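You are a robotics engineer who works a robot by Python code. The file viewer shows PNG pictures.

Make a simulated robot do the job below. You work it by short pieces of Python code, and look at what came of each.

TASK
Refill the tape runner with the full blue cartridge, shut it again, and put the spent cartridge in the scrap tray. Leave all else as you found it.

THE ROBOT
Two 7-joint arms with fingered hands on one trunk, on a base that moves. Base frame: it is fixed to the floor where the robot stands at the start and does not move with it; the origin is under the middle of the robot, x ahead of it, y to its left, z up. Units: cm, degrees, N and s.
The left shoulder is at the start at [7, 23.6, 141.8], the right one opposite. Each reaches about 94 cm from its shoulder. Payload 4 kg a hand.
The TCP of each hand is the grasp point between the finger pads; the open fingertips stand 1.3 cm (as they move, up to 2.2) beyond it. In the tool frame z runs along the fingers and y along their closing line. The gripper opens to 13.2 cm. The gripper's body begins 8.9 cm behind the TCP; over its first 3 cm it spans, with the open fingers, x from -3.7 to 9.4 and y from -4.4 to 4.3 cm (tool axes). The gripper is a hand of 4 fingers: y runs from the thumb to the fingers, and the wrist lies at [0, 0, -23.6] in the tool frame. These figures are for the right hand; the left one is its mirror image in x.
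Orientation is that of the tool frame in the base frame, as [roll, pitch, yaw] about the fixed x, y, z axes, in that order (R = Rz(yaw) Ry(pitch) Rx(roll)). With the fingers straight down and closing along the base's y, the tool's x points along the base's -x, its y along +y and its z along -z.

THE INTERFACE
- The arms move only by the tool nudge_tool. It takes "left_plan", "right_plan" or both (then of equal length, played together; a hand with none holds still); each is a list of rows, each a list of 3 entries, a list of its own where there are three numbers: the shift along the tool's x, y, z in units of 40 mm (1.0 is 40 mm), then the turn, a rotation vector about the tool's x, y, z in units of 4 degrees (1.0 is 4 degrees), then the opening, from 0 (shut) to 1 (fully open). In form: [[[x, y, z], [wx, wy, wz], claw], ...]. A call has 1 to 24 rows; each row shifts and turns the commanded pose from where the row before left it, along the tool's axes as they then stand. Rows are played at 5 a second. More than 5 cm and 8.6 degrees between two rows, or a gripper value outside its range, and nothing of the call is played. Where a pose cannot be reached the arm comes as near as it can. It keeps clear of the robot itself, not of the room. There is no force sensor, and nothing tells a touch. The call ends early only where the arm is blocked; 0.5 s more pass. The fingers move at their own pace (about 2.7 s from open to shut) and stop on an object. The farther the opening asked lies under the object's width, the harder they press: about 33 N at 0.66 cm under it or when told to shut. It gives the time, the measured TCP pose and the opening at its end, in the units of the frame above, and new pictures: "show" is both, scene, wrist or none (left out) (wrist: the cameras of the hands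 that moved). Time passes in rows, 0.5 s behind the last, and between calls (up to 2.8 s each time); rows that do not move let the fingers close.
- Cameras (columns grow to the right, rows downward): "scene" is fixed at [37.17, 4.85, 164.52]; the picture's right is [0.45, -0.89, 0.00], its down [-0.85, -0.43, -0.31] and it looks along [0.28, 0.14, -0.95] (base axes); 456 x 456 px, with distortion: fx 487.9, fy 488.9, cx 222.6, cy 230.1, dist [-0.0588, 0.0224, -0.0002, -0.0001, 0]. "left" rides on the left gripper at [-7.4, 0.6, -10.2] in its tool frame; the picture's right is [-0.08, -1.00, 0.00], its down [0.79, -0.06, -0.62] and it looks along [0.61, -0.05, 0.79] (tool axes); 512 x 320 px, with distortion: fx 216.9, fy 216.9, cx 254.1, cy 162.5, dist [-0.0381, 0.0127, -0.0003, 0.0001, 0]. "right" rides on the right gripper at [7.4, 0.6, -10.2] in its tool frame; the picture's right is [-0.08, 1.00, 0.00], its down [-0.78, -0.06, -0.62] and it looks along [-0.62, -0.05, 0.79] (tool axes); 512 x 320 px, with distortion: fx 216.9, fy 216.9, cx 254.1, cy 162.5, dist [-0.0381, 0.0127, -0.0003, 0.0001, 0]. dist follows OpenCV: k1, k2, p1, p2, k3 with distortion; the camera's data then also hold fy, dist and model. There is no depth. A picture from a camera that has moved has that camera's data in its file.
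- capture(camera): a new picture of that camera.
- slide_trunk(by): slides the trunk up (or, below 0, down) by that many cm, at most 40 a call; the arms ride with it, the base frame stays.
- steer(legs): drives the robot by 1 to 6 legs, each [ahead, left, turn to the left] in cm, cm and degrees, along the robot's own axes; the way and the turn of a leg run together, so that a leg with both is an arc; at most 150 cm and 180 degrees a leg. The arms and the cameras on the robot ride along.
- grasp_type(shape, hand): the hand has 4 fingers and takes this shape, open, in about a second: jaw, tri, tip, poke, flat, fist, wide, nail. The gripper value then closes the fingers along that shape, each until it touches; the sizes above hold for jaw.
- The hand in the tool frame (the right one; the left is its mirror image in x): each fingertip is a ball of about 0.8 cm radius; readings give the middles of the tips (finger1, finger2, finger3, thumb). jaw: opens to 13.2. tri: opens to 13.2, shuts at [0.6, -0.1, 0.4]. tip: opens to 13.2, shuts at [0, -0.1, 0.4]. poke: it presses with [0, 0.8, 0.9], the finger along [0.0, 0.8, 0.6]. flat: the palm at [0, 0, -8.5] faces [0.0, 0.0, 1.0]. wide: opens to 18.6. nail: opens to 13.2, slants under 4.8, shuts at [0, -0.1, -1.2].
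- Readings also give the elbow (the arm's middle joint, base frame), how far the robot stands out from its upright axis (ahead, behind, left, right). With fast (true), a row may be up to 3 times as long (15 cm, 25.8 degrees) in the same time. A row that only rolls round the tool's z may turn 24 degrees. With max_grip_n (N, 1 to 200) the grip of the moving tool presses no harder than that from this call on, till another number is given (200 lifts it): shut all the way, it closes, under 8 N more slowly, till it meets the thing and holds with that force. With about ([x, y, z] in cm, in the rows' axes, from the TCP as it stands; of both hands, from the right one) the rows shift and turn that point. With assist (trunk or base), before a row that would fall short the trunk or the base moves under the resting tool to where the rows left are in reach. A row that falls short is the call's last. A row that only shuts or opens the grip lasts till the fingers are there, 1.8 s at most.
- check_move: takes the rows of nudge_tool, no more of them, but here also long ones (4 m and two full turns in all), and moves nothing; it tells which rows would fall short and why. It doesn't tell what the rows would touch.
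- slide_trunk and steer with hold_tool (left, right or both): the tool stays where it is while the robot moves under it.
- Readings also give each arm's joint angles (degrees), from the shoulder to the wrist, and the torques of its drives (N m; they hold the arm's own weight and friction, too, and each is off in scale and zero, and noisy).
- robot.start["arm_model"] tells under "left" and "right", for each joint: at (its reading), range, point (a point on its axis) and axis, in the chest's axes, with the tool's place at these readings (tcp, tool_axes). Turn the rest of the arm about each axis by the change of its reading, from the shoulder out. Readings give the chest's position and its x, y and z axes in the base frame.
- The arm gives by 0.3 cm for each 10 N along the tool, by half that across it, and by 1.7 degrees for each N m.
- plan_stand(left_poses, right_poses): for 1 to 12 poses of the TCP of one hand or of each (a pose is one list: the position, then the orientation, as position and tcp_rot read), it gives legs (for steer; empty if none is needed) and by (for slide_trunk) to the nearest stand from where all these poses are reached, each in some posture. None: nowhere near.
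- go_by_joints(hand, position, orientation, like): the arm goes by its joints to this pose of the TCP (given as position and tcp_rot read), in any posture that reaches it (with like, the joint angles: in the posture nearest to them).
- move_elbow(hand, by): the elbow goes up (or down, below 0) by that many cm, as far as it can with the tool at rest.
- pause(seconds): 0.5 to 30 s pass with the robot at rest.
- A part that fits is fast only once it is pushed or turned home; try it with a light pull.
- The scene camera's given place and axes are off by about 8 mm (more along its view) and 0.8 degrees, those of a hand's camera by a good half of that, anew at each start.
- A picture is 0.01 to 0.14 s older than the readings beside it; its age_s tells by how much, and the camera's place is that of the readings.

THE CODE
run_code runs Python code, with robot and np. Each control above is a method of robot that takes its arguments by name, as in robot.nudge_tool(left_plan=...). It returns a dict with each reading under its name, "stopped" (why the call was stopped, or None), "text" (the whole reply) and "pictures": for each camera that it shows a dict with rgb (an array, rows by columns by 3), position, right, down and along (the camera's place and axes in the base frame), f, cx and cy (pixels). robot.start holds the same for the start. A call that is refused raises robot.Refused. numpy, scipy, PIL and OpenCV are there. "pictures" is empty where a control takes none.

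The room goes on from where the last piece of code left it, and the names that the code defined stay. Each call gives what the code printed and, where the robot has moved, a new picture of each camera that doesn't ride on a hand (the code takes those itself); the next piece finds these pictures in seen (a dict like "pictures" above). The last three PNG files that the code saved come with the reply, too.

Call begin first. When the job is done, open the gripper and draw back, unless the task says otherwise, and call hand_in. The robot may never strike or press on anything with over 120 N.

Request:
begin()

```text
The code runs in /workdir/runs/start0.
time: 0.0
left_position: [49.95, 40.35, 94.37]
left_tcp_rot: [-180.0, -0.1, -180.0]
left_gripper_width: 13.18
left_shape: jaw
left_fingertips: [[-2.3, 7.4, 0.5], [0.03, 7.43, 0.49], [2.29, 7.41, 0.53], [0.0, -7.63, 0.33]]
left_joint angles: [12.2, 5.8, 19.3, 96.9, 4.0, -110.2, 66.2]
left_joint torques: [15.21, 4.01, 1.87, 8.27, 0.06, -0.22, -0.02]
left_elbow: [17.36, 28.08, 108.66]
right_position: [51.04, -15.05, 96.49]
right_tcp_rot: [-180.0, -0.1, -179.9]
right_gripper_width: 13.18
right_shape: jaw
right_fingertips: [[2.3, 7.36, 0.49], [0.03, 7.4, 0.47], [-2.39, 7.39, 0.49], [-0.08, -7.49, 0.37]]
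right_joint angles: [11.6, -5.8, -5.9, 101.6, -10.9, -114.0, -73.0]
right_joint torques: [11.82, -2.79, 0.75, 8.22, -0.09, 0.08, 0.19]
right_elbow: [16.94, -19.68, 108.53]
trunk travel left (down, up): [-89.7, 4.3]
robot x, y, heading: [0.15, -0.31, 0.3]
stands out: [60.0, 28.8, 48.7, 29.7]
chest position: [0.51, 0.19, 141.74]
chest axes: [[1.0, 0.0, -0.0028], [0.0, 1.0, -0.0008], [0.0028, 0.0008, 1.0]]
at 0 s; pictures: scene
```

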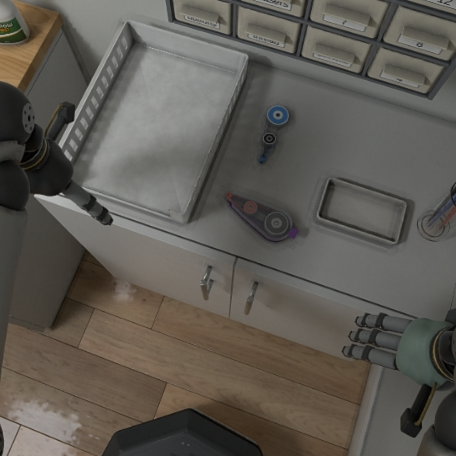

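```python
import numpy as np, cv2
from PIL import Image
s=robot.start
print(s.keys())
print(s['text'])
print(s['arm_model'])
for k,v in s['pictures'].items(): print(k,{a:b for a,b in v.items() if a!='rgb'})
im=s['pictures']['scene']['rgb']
Image.fromarray(im).resize((1368,1368),Image.LANCZOS).save('scene.png')
Image.fromarray(im[90:260,200:370]).resize((1190,1190),Image.BICUBIC).save('crop.png')
```

```text
dict_keys(['stopped', 'text', 'time', 'left_position', 'left_tcp_rot', 'left_gripper_width', 'left_shape', 'left_fingertips', 'left_joint angles', 'left_joint torques', 'left_elbow', 'right_position', 'right_tcp_rot', 'right_gripper_width', 'right_shape', 'right_fingertips', 'right_joint angles', 'right_joint torques', 'right_elbow', 'trunk travel left (down, up)', 'robot x, y, heading', 'stands out', 'chest position', 'chest axes', 'pictures', 'arm_model'])
time: 0.0
left_position: [49.95, 40.35, 94.37]
left_tcp_rot: [-180.0, -0.1, -180.0]
left_gripper_width: 13.18
left_shape: jaw
left_fingertips: [[-2.3, 7.4, 0.5], [0.03, 7.43, 0.49], [2.29, 7.41, 0.53], [0.0, -7.63, 0.33]]
left_joint angles: [12.2, 5.8, 19.3, 96.9, 4.0, -110.2, 66.2]
left_joint torques: [15.21, 4.01, 1.87, 8.27, 0.06, -0.22, -0.02]
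left_elbow: [17.36, 28.08, 108.66]
right_position: [51.04, -15.05, 96.49]
right_tcp_rot: [-180.0, -0.1, -179.9]
right_gripper_width: 13.18
right_shape: jaw
right_fingertips: [[2.3, 7.36, 0.49], [0.03, 7.4, 0.47], [-2.39, 7.39, 0.49], [-0.08, -7.49, 0.37]]
right_joint angles: [11.6, -5.8, -5.9, 101.6, -10.9, -114.0, -73.0]
right_joint torques: [11.82, -2.79, 0.75, 8.22, -0.09, 0.08, 0.19]
right_elbow: [16.94, -19.68, 108.53]
trunk travel left (down, up): [-89.7, 4.3]
robot x, y, heading: [0.15, -0.31, 0.3]
stands out: [60.0, 28.8, 48.7, 29.7]
chest position: [0.51, 0.19, 141.74]
chest axes: [[1.0, 0.0, -0.0028], [0.0, 1.0, -0.0008], [0.0028, 0.0008, 1.0]]
{'left': {'at': [12.15, 5.79, 19.28, 96.9, 4.01, -110.22, 66.18], 'range': [[-66.0, 170.0], [-23.0, 147.0], [-147.0, 147.0], [2.0, 144.0], [-84.0, 84.0], [-115.0, 115.0], [-172.0, 172.0]], 'point': [[6.6, 16.12, 0.06], [6.6, 23.44, 0.06], [8.81, 24.5, -10.06], [16.84, 28.01, -32.96], [42.59, 37.23, -26.12], [49.31, 40.21, -23.37], [49.34, 40.21, -28.87]], 'axis': [[0.0, -1.0, -0.0008], [0.977, -0.0002, 0.2133], [-0.2122, -0.1017, 0.9719], [0.3429, -0.9391, -0.0234], [-0.3205, -0.1403, 0.9368], [0.4037, -0.9149, 0.0011], [-0.0046, -0.0009, 1.0]], 'slides': [False, False, False, False, False, False, False], 'tcp': [49.42, 40.23, -47.01], 'tool_axes': [[-1.0, 0.0001, -0.0046], [0.0001, 1.0, 0.0009], [0.0046, 0.0009, -1.0]]}, 'right': {'at': [11.59, -5.76, -5.92, 101.58, -10.95, -114.03, -73.01], 'range': [[-66.0, 170.0], [-23.0, 147.0], [-147.0, 147.0], [2.0, 144.0], [-84.0, 84.0], [-115.0, 115.0], [-172.0, 172.0]], 'point': [[6.6, -16.33, 0.03], [6.6, -23.66, 0.03], [8.71, -22.6, -10.12], [16.69, -19.82, -33.14], [43.46, -17.2, -24.68], [50.3, -15.11, -21.45], [50.32, -15.11, -26.95]], 'axis': [[0.0, -1.0, -0.0008], [-0.979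, 0.0002, -0.2037], [0.2027, 0.1011, -0.974], [0.1213, -0.9896, -0.0775], [0.3937, 0.1197, -0.9114], [0.2922, -0.9564, 0.0006], [0.0046, 0.0007, -1.0]], 'slides': [False, False, False, False, False, False, False], 'tcp': [50.41, -15.1, -45.08], 'tool_axes': [[-1.0, 0.0, -0.0046], [0.0, 1.0, 0.0007], [0.0046, 0.0007, -1.0]]}}
scene {'position': array([ 37.17,   4.85, 164.52]), 'right': array([ 0.4504, -0.8928,  0.    ]), 'down': array([-0.8489, -0.4282, -0.3099]), 'along': array([ 0.2766,  0.1396, -0.9508]), 'f': 487.9, 'cx': 222.6, 'cy': 230.1, 'fy': 488.9, 'dist': array([-0.0588,  0.0224, -0.0002, -0.0001,  0.    ]), 'model': 'radial', 'age_s': 0.047}
right {'position': array([ 43.52, -14.31, 106.48]), 'right': array([ 7.960e-02,  9.968e-01, -5.000e-04]), 'down': array([ 0.785 , -0.0625,  0.6164]), 'along': array([ 0.6144, -0.0495, -0.7874]), 'f': 216.9, 'cx': 254.1, 'cy': 162.5, 'fy': 216.9, 'dist': array([-0.0381,  0.0127, -0.0003,  0.0001,  0.    ]), 'model': 'radial', 'age_s': 0.037}
left {'position': array([ 57.34,  41.1 , 104.7 ]), 'right': array([ 7.71e-02, -9.97e-01,  3.00e-04]), 'down': array([-0.7848, -0.0605,  0.6167]), 'along': array([-0.6149, -0.0477, -0.7872]), 'f': 216.9, 'cx': 254.1, 'cy': 162.5, 'fy': 216.9, 'dist': array([-0.0381,  0.0127, -0.0003,  0.0001,  0.    ]), 'model': 'radial', 'age_s': 0.022}
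at 0 s; pictures: scene.png, crop.png
```

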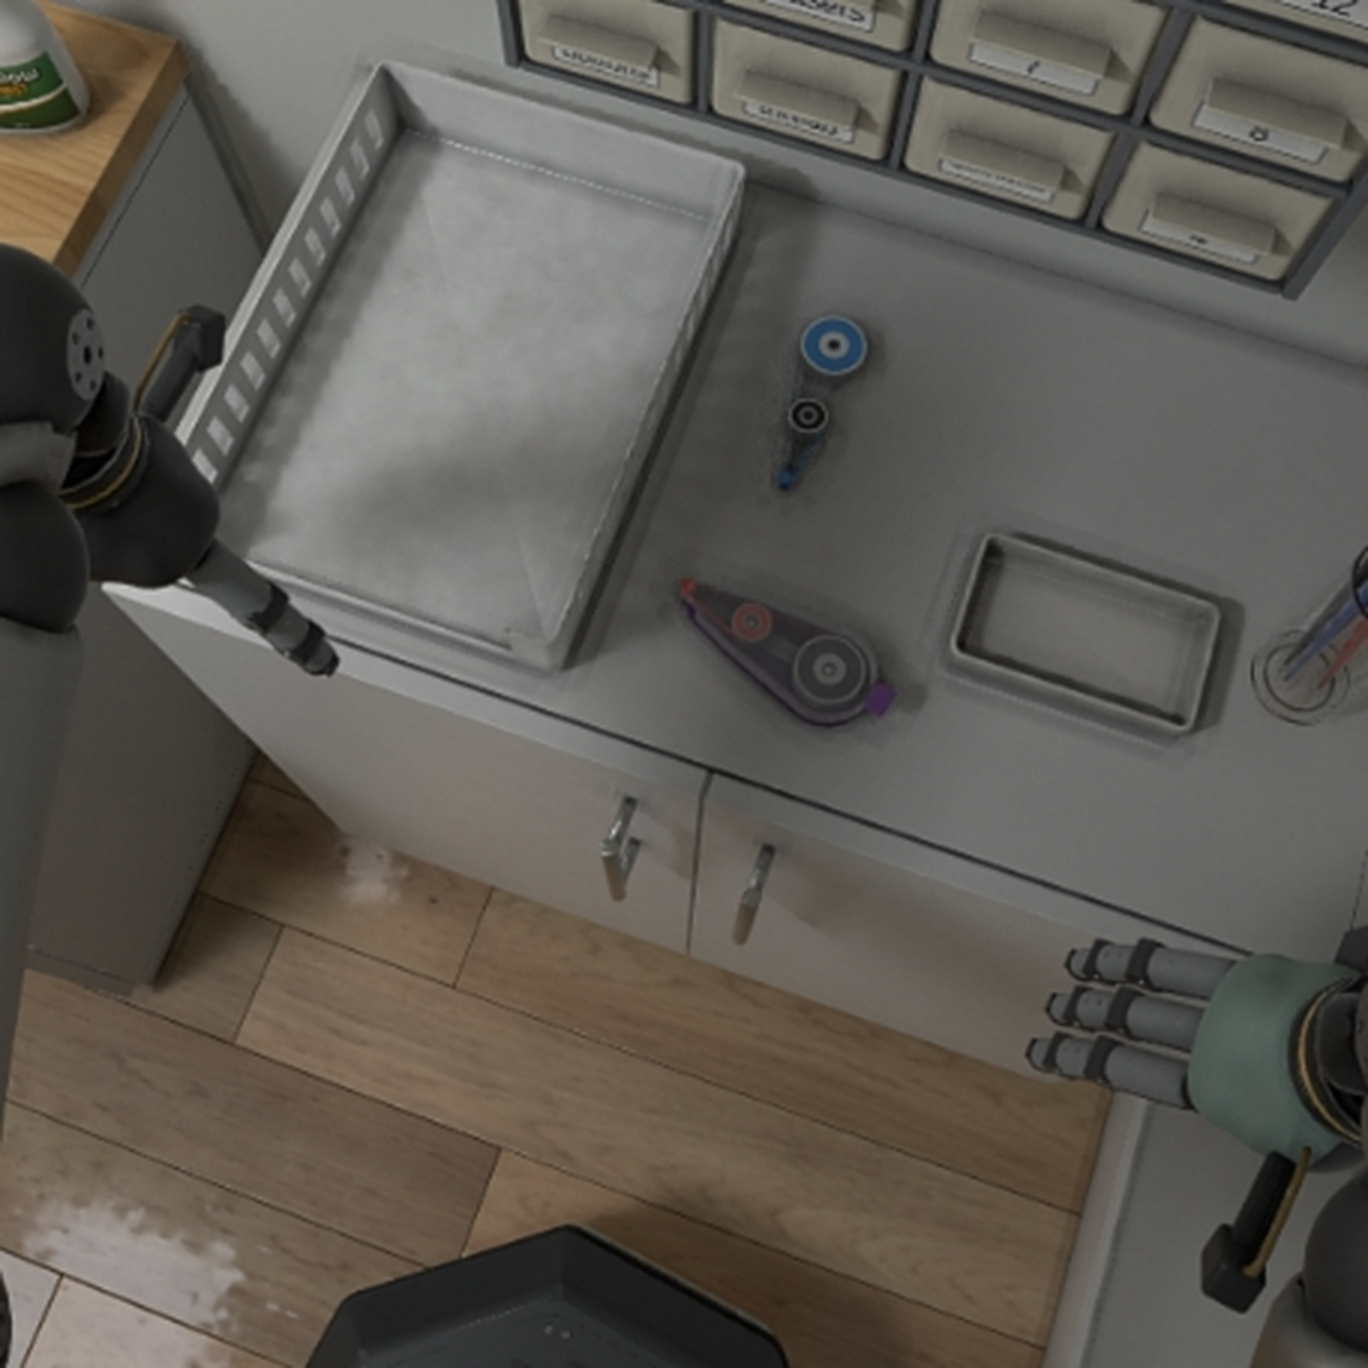

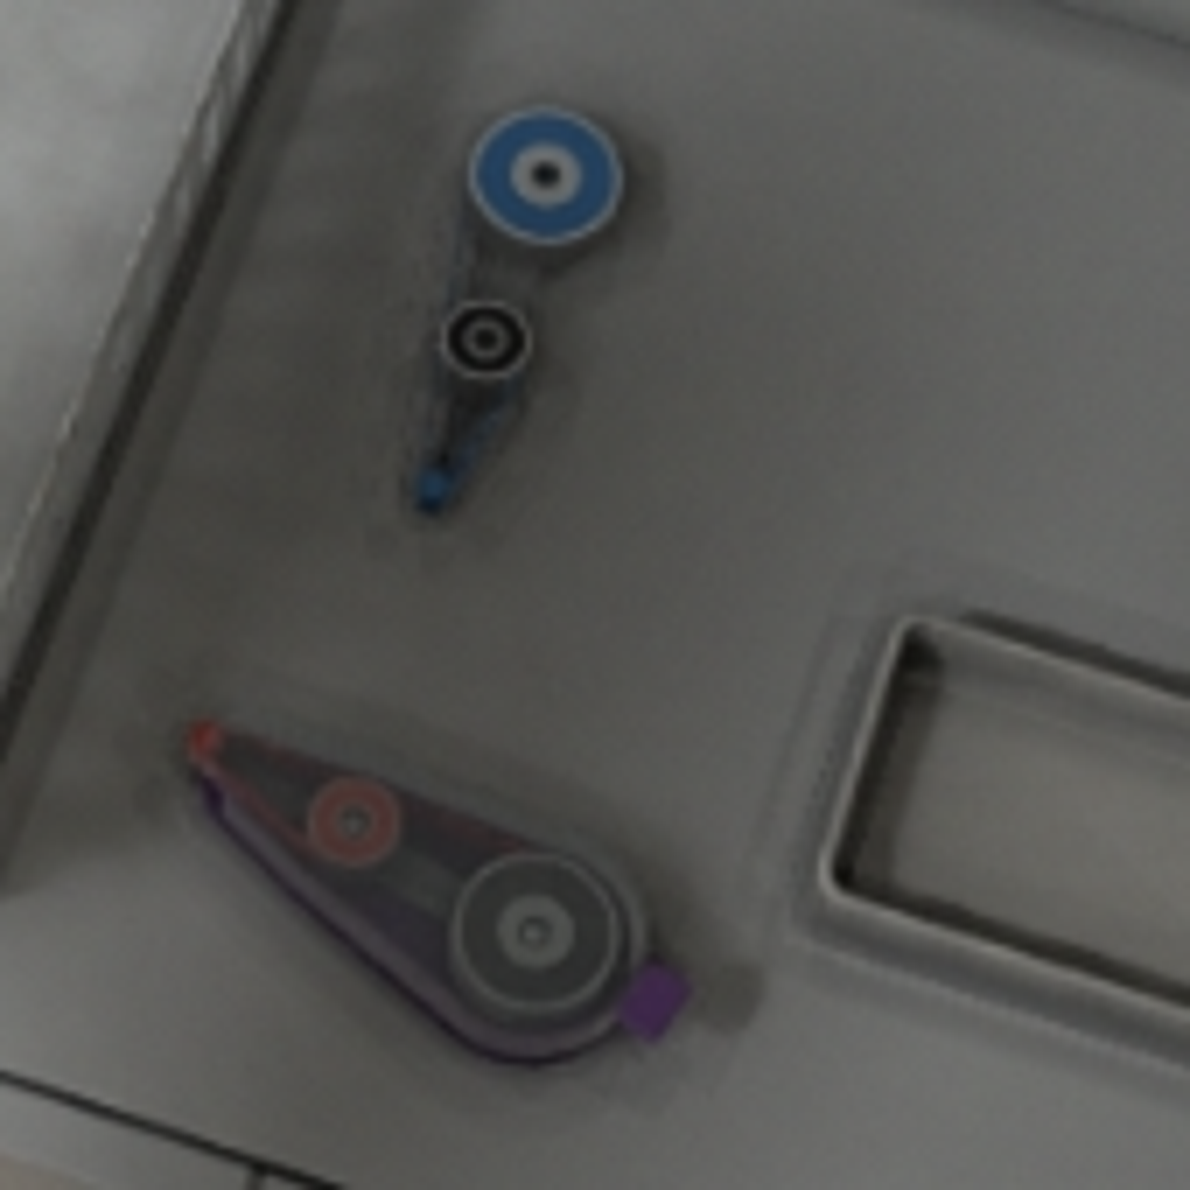

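```python
for k in ['left','right']:
    Image.fromarray(s['pictures'][k]['rgb']).resize((1536,960),Image.LANCZOS).save(k+'.png')
```

```text
at 0 s; pictures: left.png, right.png
```

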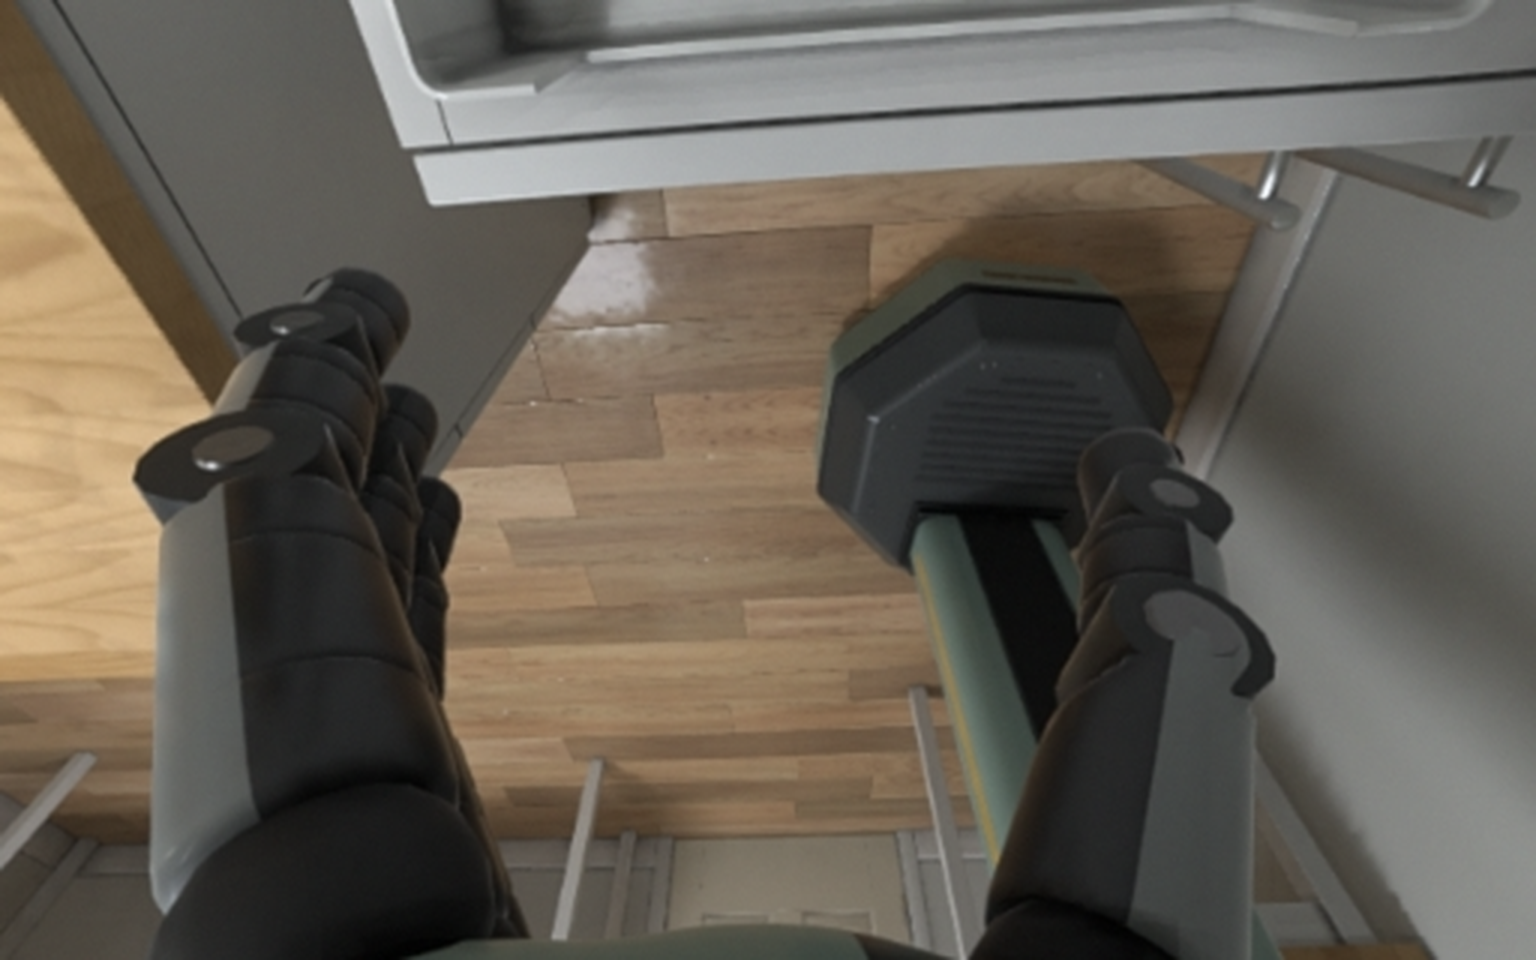

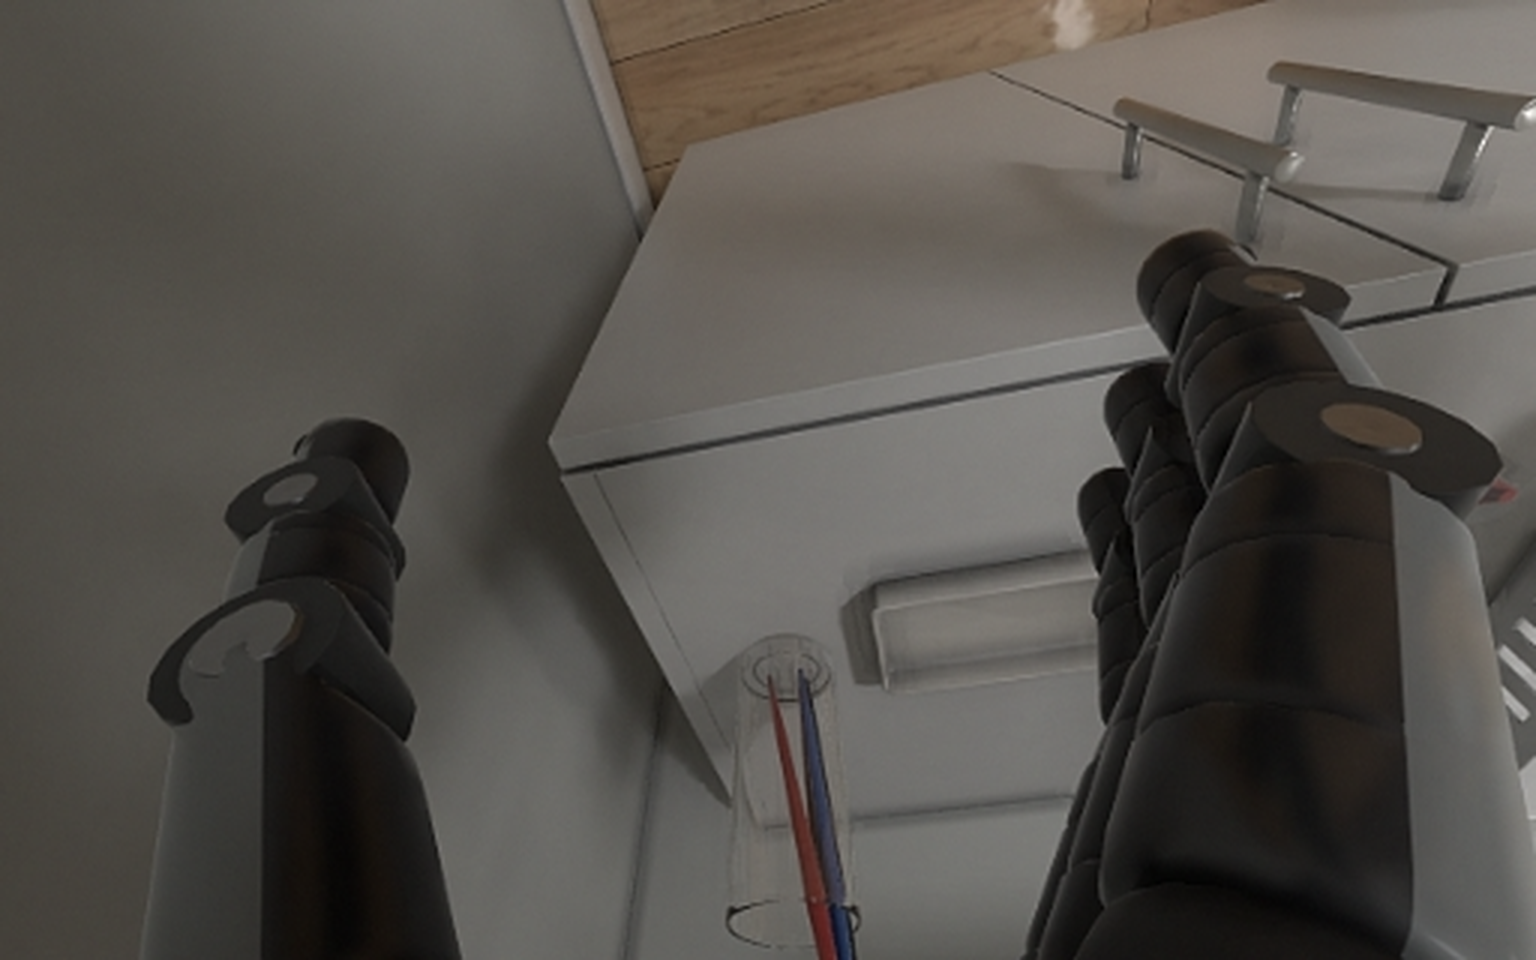

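```python
from scipy.spatial.transform import Rotation as Rot
def Kof(p): return np.array([[p['f'],0,p['cx']],[0,p.get('fy',p['f']),p['cy']],[0,0,1.]])
def Rof(p): return np.array([p['right'],p['down'],p['along']]).T
def ray(p,u,v):
    n=cv2.undistortPoints(np.array([[[u,v]]],float),Kof(p),np.array(p['dist'],float))[0,0]
    d=Rof(p)@np.array([n[0],n[1],1.]); return np.array(p['position'],float),d/np.linalg.norm(d)
def onz(p,u,v,z):
    o,d=ray(p,u,v); return o+d*(z-o[2])/d[2]
def proj(p,P):
    P=np.atleast_2d(np.array(P,float)); c=(P-p['position'])@Rof(p)
    return cv2.projectPoints(c,np.zeros(3),np.zeros(3),Kof(p),np.array(p['dist'],float))[0][:,0,:]
def tri(obs):
    A=np.zeros((3,3));b=np.zeros(3);rs=[]
    for p,u,v in obs:
        o,d=ray(p,u,v);M=np.eye(3)-np.outer(d,d);A+=M;b+=M@o;rs.append((o,M))
    X=np.linalg.solve(A,b); return X,[round(float(np.linalg.norm(M@(X-o))),2) for o,M in rs]
np.set_printoptions(precision=2,suppress=True,linewidth=150)
S=s['pictures']['scene'];L0=s['pictures']['left'];R0=s['pictures']['right']
print('door left corner',tri([(S,104/3,588/3),(L0,430/3,205/3)]))
print('gap',tri([(S,711/3,772/3),(R0,1443/3,303/3)]))
print('tray corner',tri([(S,1190/3,730/3),(R0,876/3,612/3)]))
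print('tray corner far',tri([(S,1218/3,608/3),(R0,890/3,692/3)]))
print('cup',tri([(S,1300/3,678/3),(R0,787/3,668/3)]))
print('handle L top',tri([(S,608/3,850/3),(R0,1525/3,112/3),(L0,1285/3,215/3)]))
```

```text
door left corner (array([51.23, 50.59, 83.28]), [0.5, 0.5])
gap (array([56.93, 12.76, 81.32]), [1.09, 1.09])
tray corner (array([ 72.23, -10.9 ,  82.42]), [0.85, 0.85])
tray corner far (array([80.43, -9.76, 82.09]), [0.88, 0.88])
cup (array([ 79.48, -16.25,  80.38]), [0.77, 0.77])
handle L top (array([51.18, 17.19, 75.39]), [1.16, 1.15, 0.37])
at 0 s; pictures: none, as the robot has not moved
```

```python
for n,(u,v) in dict(big=(828,668),small=(751,622),tip=(688,587),tab=(880,697),bbig=(833,344),bsmall=(807,415),btip=(787,480),tr1=(993,535),tr2=(1218,608),tr3=(1190,730),tr4=(953,655),lt1=(562,668),lt2=(745,168),wall1=(800,200),wall2=(1360,365),edge1=(711,772),edge2=(1240,950)).items():
    print(n,onz(S,u/3,v/3,82))
state={'last':s}
def Rm(rpy): return Rot.from_euler('xyz',rpy,degrees=True).as_matrix()
def rpy(R): return Rot.from_matrix(R).as_euler('xyz',degrees=True)
def pose(h,r=None):
    r=r or state['last']; return np.array(r[h+'_position'],float),Rm(r[h+'_tcp_rot'])
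def rows_to(p0,R0_,p1,R1,g,step=3.0,astep=7.0,n=None):
    rv=Rot.from_matrix(R0_.T@R1).as_rotvec()
    if n is None: n=int(max(1,np.ceil(np.linalg.norm(p1-p0)/step),np.ceil(np.degrees(np.linalg.norm(rv))/astep)))
    rows=[];R=R0_.copy();dR=Rot.from_rotvec(rv/n).as_matrix()
    for i in range(n):
        d=R.T@((p1-p0)/n)
        rows.append([(d/4).tolist(),(np.degrees(rv/n)/4).tolist(),float(g)]); R=R@dR
    return rows
help(robot.nudge_tool); help(robot.check_move); help(robot.go_by_joints); help(robot.capture)
```

```text
big [66.73  9.07 82.  ]
small [67.29 14.44 82.  ]
tip [67.61 18.84 82.  ]
tab [66.47  5.55 82.  ]
bbig [86.91 18.01 82.  ]
bsmall [81.48 17.34 82.  ]
btip [76.8  16.53 82.  ]
tr1 [79.17  3.59 82.  ]
tr2 [ 80.97 -10.59  82.  ]
tr3 [ 72.9  -11.75  82.  ]
tr4 [70.85  2.71 82.  ]
lt1 [59.58 23.22 82.  ]
lt2 [96.63 29.   82.  ]
wall1 [95.97 24.59 82.  ]
wall2 [101.22 -13.19  82.  ]
edge1 [57.85 12.47 82.  ]
edge2 [ 61.99 -18.91  82.  ]
Help on function call in module __main__:

call(**given)

Help on function call in module __main__:

call(**given)

Help on function call in module __main__:

call(**given)

Help on function call in module __main__:

call(**given)
at 0 s; pictures: none, as the robot has not moved
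```

```python
grip={'left':1.0,'right':1.0}
def brief(r,h):
    print('t',r['time'],h,r[h+'_position'],r[h+'_tcp_rot'],'w',r[h+'_gripper_width'],'stop',r['stopped'])
def play(h,rows,show=None,**kw):
    r=None
    for i in range(0,len(rows),24):
        a={h+'_plan':rows[i:i+24]}
        if show and i+24>=len(rows): a['show']=show
        r=robot.nudge_tool(**a,**kw); state['last']=r
        if r['stopped']: print(r['text']); break
    brief(r,h); return r
def move(h,p=None,R=None,g=None,step=3.0,astep=7.0,show=None,n=None,**kw):
    p0,R0_=pose(h)
    if p is None: p=p0
    if R is None: R=R0_
    if g is not None: grip[h]=g
    return play(h,rows_to(p0,R0_,np.array(p,float),R,grip[h],step,astep,n),show,**kw)
def chk(h,way):
    p0,R0_=pose(h);rows=[]
    for p,R in way:
        p=np.array(p,float); rows+=rows_to(p0,R0_,p,R,grip[h],n=1);p0,R0_=p,R
    r=robot.check_move(**{h+'_plan':rows}); print(r['text']); return r
DOWN=Rm([180,0,180])
def Rz(a): return Rot.from_euler('z',a,degrees=True).as_matrix()
def Ry(a): return Rot.from_euler('y',a,degrees=True).as_matrix()
def Rx(a): return Rot.from_euler('x',a,degrees=True).as_matrix()
pics={}
def snap(cam,name=None,scale=3,save=True):
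    r=robot.capture(camera=cam); p=r['pictures'][cam]
    name=name or cam; pics[name]=p
    if save:
        h,w=p['rgb'].shape[:2]
        Image.fromarray(p['rgb']).resize((w*scale,h*scale),Image.LANCZOS).save(name+'.png')
    return p
Rl=Ry(-38)@DOWN
print(Rl)
chk('left',[([50,40,102],DOWN),([60,25,102],Rl),([67,11,97],Rl)])
```

```text
[[-0.79  0.    0.62]
 [ 0.    1.    0.  ]
 [-0.62  0.   -0.79]]
left hand would fall short: row 1 (row 1: joint 6 at its end (1 is at the shoulder); short by 4.2 cm and 0.0 degrees; another posture of the arm reaches the last pose; with assist the robot looks for a place from which the rows are in reach)
left fingertips at the last pose, as now bent (base frame): [[69.0, 18.3, 98.2], [67.2, 18.3, 96.7], [65.4, 18.3, 95.3], [67.1, 3.3, 96.8]]
at 0 s; pictures: scene
```

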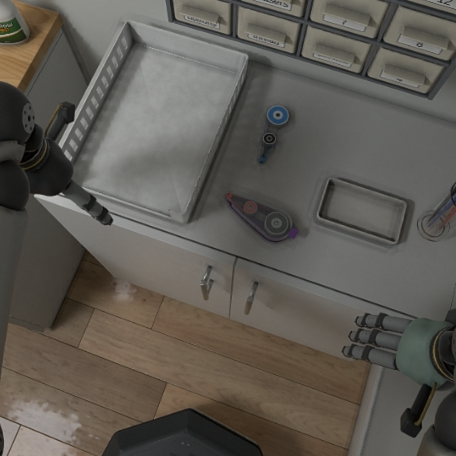

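```python
r=chk('left',[([52,38,101],Rl),([60,25,101],Rl),([67,11,97],Rl)])
if 'short' not in r['text']:
    move('left',[52,38,101],Rl); move('left',[60,25,101],Rl); r=move('left',[67,11,97],Rl)
    print(r['text'])
    snap('left','a1')
```

```text
left hand would fall short: row 1, 2, 3 (row 1: the arm would meet the robot's body; short by 1.3 cm and 7.0 degrees; another posture of the arm reaches the last pose; with assist the robot looks for a place from which the rows are in reach)
left fingertips at the last pose, as now bent (base frame): [[69.0, 18.3, 98.2], [67.2, 18.3, 96.7], [65.4, 18.3, 95.3], [67.1, 3.3, 96.8]]
at 0 s; pictures: scene
```

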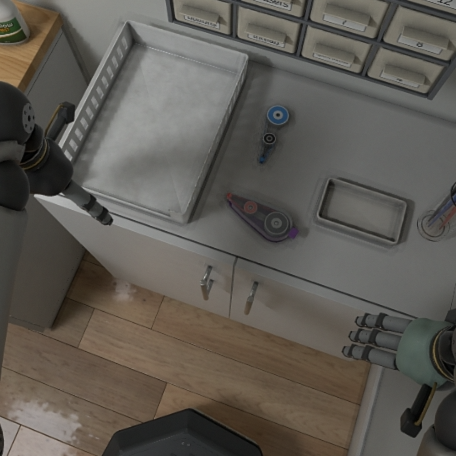

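```python
for way in [[([62,36,100],Ry(-20)@DOWN),([67,22,99],Rl),([67,11,97],Rl)],
            [([62,36,100],Ry(-20)@DOWN),([67,22,99],Rz(-20)@Rl),([67,11,97],Rz(-20)@Rl)],
            [([62,36,100],Ry(-20)@DOWN),([67,22,99],Rz(-40)@Rl),([67,11,97],Rz(-40)@Rl)]]:
    chk('left',way)
```

```text
every row is in reach
left fingertips at the last pose, as now bent (base frame): [[69.0, 18.3, 98.2], [67.2, 18.3, 96.7], [65.4, 18.3, 95.3], [67.1, 3.3, 96.8]]
every row is in reach
left fingertips at the last pose, as now bent (base frame): [[71.4, 17.2, 98.2], [69.7, 17.8, 96.7], [68.0, 18.4, 95.3], [64.5, 3.7, 96.8]]
every row is in reach
left fingertips at the last pose, as now bent (base frame): [[73.3, 15.2, 98.2], [71.9, 16.4, 96.8], [70.5, 17.6, 95.3], [62.2, 5.0, 96.8]]
at 0 s; pictures: scene
```

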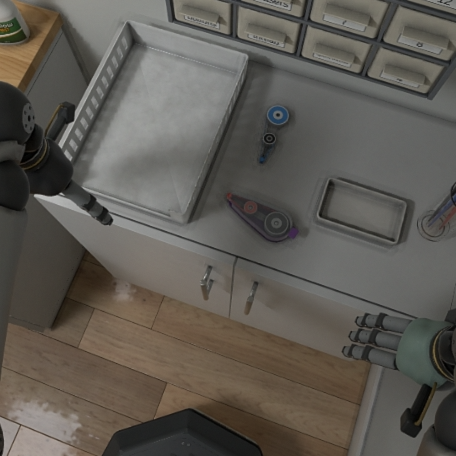

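```python
move('left',[62,36,100],Ry(-20)@DOWN); move('left',[67,22,99],Rl); r=move('left',[67,11,97],Rl)
print(r['text'])
p=snap('left','a1'); print({a:b for a,b in p.items() if a!='rgb'})
```

```text
t 2.2 left [61.83, 35.95, 100.14] [-179.9, 20.0, -179.9] w 13.18 stop None
t 3.7 left [67.03, 22.05, 98.9] [179.6, 38.0, 179.9] w 13.18 stop None
t 5.0 left [66.97, 10.97, 97.13] [-179.8, 38.3, 179.8] w 13.19 stop None
time: 5.0
left_position: [66.97, 10.97, 97.13]
left_tcp_rot: [-179.8, 38.3, 179.8]
left_gripper_width: 13.19
left_shape: jaw
left_fingertips: [[-2.3, 7.4, 0.5], [0.03, 7.43, 0.49], [2.29, 7.41, 0.53], [0.0, -7.63, 0.33]]
left_joint angles: [15.0, -2.6, -22.0, 91.1, 28.4, -67.5, 82.7]
left_joint torques: [16.22, -5.81, 2.22, 8.73, -0.15, 0.34, -0.05]
left_elbow: [18.78, 20.86, 109.26]
right_position: [50.94, -14.94, 96.46]
right_tcp_rot: [-180.0, -0.1, -179.9]
right_gripper_width: 13.18
right_shape: jaw
right_fingertips: [[2.3, 7.36, 0.49], [0.03, 7.4, 0.47], [-2.39, 7.39, 0.49], [-0.08, -7.49, 0.37]]
right_joint angles: [11.7, -5.8, -6.0, 101.6, -10.9, -114.1, -72.9]
right_joint torques: [11.51, -3.17, 0.69, 8.38, 0.0, 0.09, 0.2]
right_elbow: [16.94, -19.68, 108.53]
left joints allow a turn about the tool's z of: [360.0, -20.0]
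trunk travel left (down, up): [-89.7, 4.3]
robot x, y, heading: [0.15, -0.31, 0.3]
stands out: [70.3, 28.8, 29.6, 29.9]
chest position: [0.43, 0.2, 141.68]
chest axes: [[1.0, 0.0, -0.0029], [0.0, 1.0, 0.0001], [0.0029, -0.0001, 1.0]]
{'position': array([ 66.44,  11.52, 109.87]), 'right': array([ 0.06, -1.  ,  0.05]), 'down': array([-1.  , -0.06, -0.  ]), 'along': array([ 0.  , -0.05, -1.  ]), 'f': 216.9, 'cx': 254.1, 'cy': 162.5, 'fy': 216.9, 'dist': array([-0.04,  0.01, -0.  ,  0.  ,  0.  ]), 'model': 'radial', 'age_s': 0.04}
at 5 s; pictures: scene, a1.png
```

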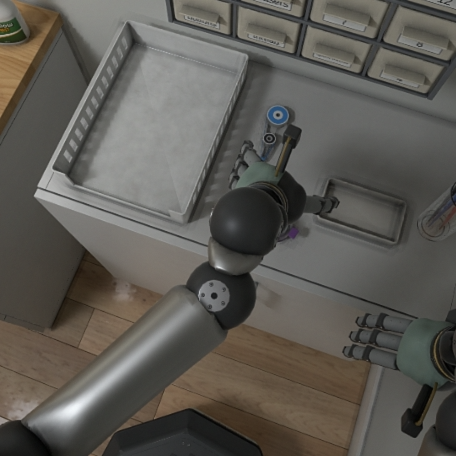

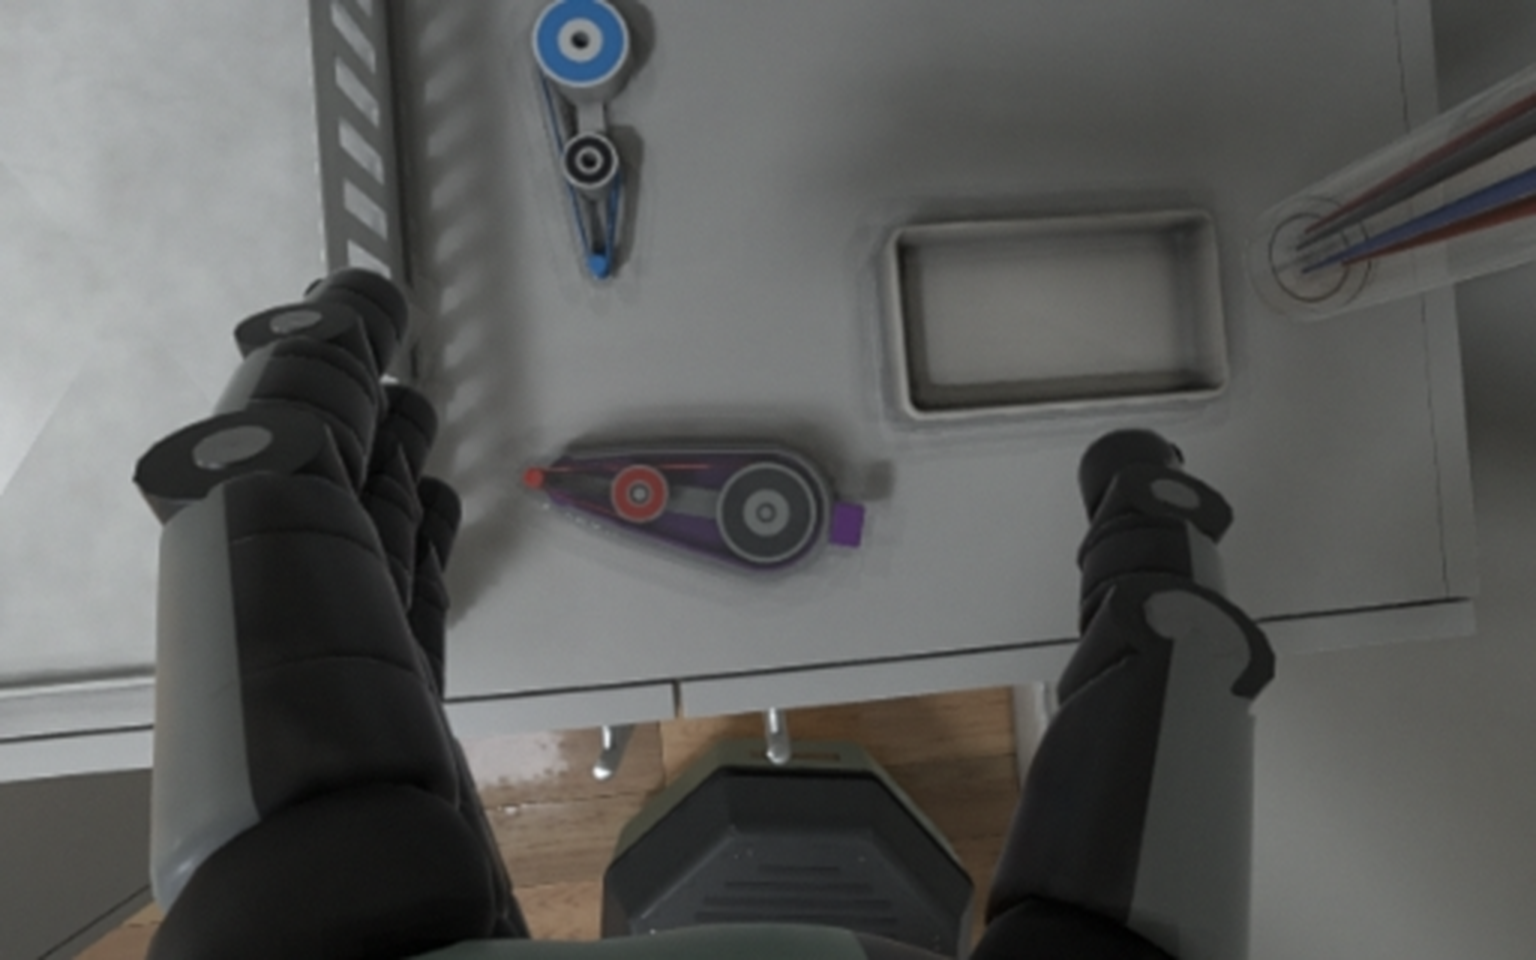

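```python
move('left',[74,11,97],Rl); snap('left','a2')
move('left',[66,10,90],Rl); snap('left','a3')
```

```text
t 6.8 left [74.05, 11.01, 96.93] [180.0, 37.7, -179.9] w 13.19 stop None
t 8.2 left [65.96, 9.98, 89.92] [180.0, 37.7, -179.8] w 13.19 stop None
at 8 s; pictures: scene, a2.png, a3.png
```

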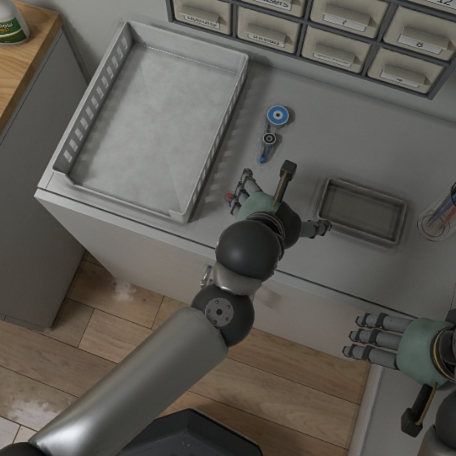

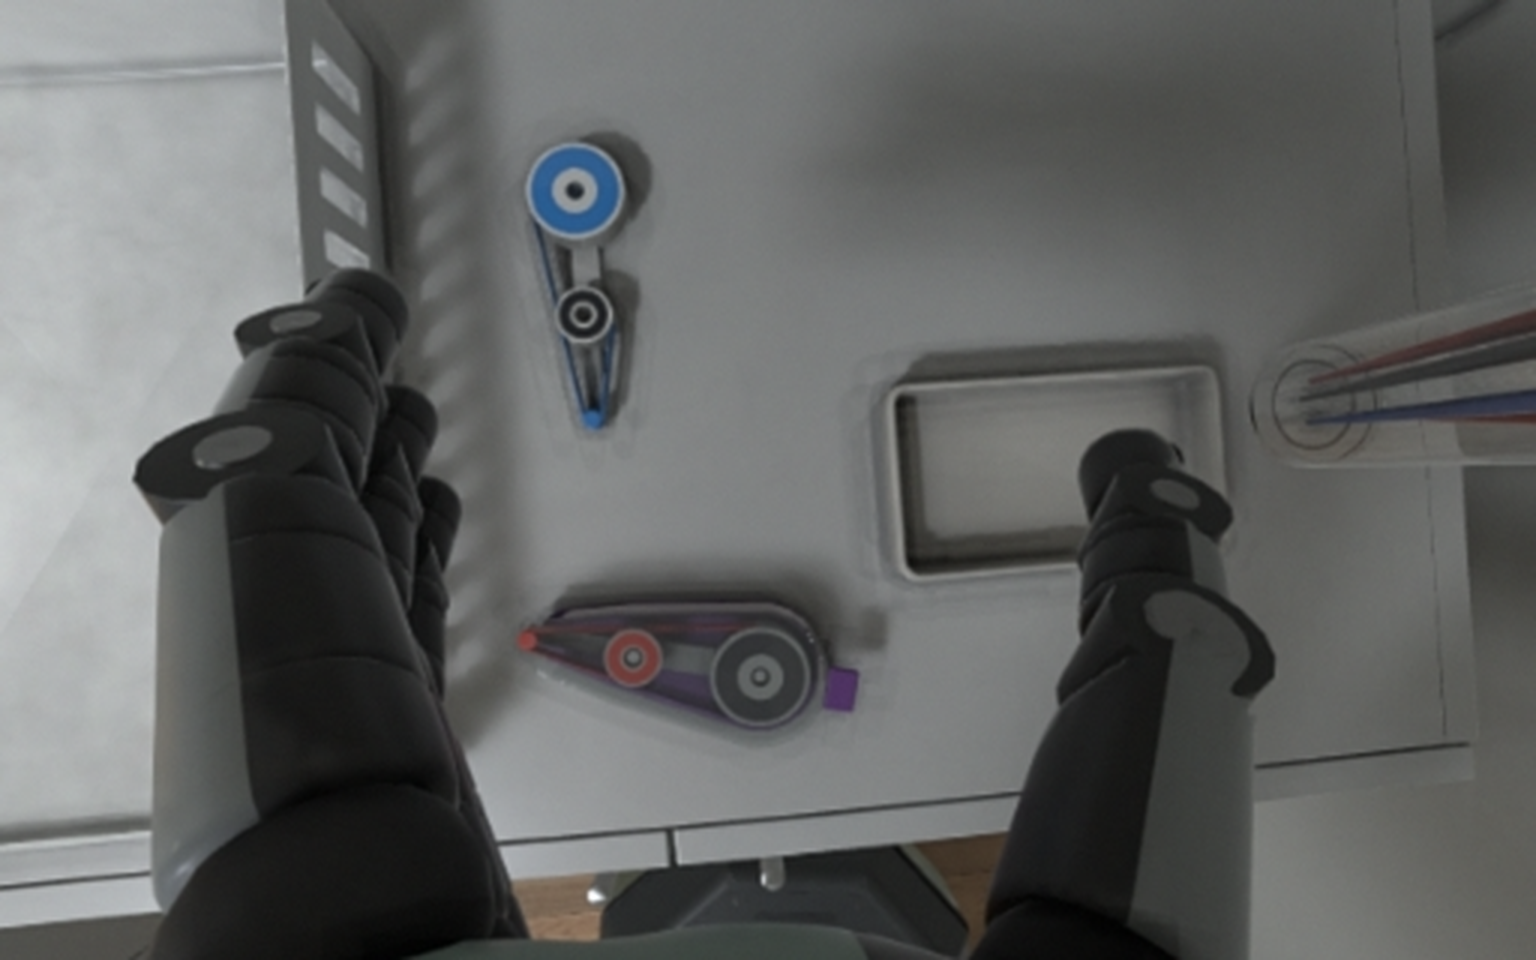

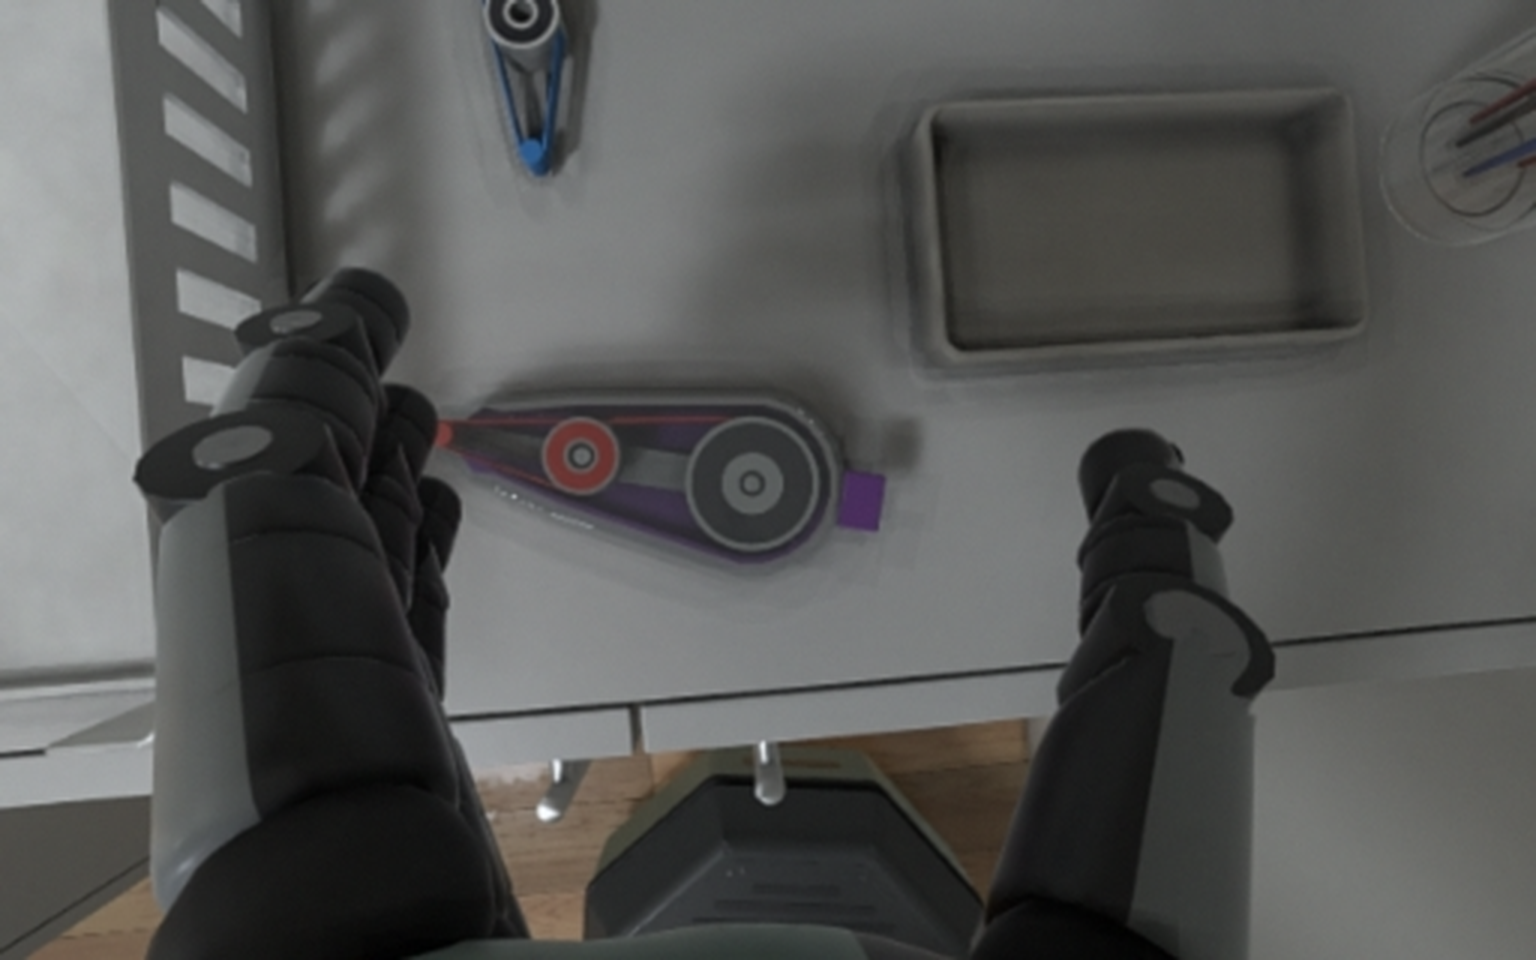

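```python
def T3(*obs,sc=3):
    return tri([(pics[n],(u+.5)/sc-.5,(v+.5)/sc-.5) for n,u,v in obs])
print('big',T3(('a1',766,513),('a2',760,676),('a3',752,484)))
print('small',T3(('a1',639,493),('a2',633,657),('a3',581,456)))
print('tip',T3(('a1',533,478),('a2',526,639),('a3',441,434)))
print('tab c1',T3(('a1',865,506),('a2',859,671),('a3',885,476)))
print('tab c2',T3(('a1',860,547),('a2',853,712),('a3',879,531)))
print('gap',T3(('a1',676,682),('a2',670,829),('a3',634,706)))
print('bbig',T3(('a1',580,40),('a2',575,190)))
print('bsmall',T3(('a1',589,160),('a2',583,314),('a3',520,11)))
print('btip',T3(('a1',598,264),('a2',592,418),('a3',531,152)))
print('tray',T3(('a1',893,232),('a2',892,385),('a3',927,108)),T3(('a1',912,416),('a2',908,577),('a3',948,360)))
def crop(name,u0,v0,u1,v1,sc=8,out='crop.png',gain=1.0):
    a=pics[name]['rgb'][v0:v1,u0:u1].astype(float)*gain
    Image.fromarray(np.clip(a,0,255).astype(np.uint8)).resize(((u1-u0)*sc,(v1-v0)*sc),Image.BICUBIC).save(out)
crop('a3',135,110,315,205,8,'c1.png',1.6)
crop('a2',165,185,305,255,10,'c2.png',1.6)
```

```text
big (array([65.61,  9.96, 81.91]), [0.11, 0.01, 0.09])
small (array([66.16, 15.38, 81.94]), [0.1, 0.01, 0.09])
tip (array([66.56, 20.02, 81.47]), [0.12, 0.01, 0.13])
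tab c1 (array([66.14,  5.79, 82.29]), [0.1, 0.02, 0.08])
tab c2 (array([64.39,  5.91, 82.33]), [0.1, 0.05, 0.09])
gap (array([57.31, 13.6 , 79.05]), [0.11, 0.04, 0.13])
bbig (array([85.98, 19.3 , 81.12]), [0.05, 0.05])
bsmall (array([80.57, 18.5 , 81.3 ]), [0.08, 0.01, 0.07])
btip (array([76.18, 17.94, 80.84]), [0.08, 0.02, 0.06])
tray (array([78.4 ,  4.98, 81.49]), [0.13, 0.06, 0.08]) (array([70.15,  3.76, 81.55]), [0.04, 0.02, 0.03])
at 8 s; pictures: c1.png, c2.png
```

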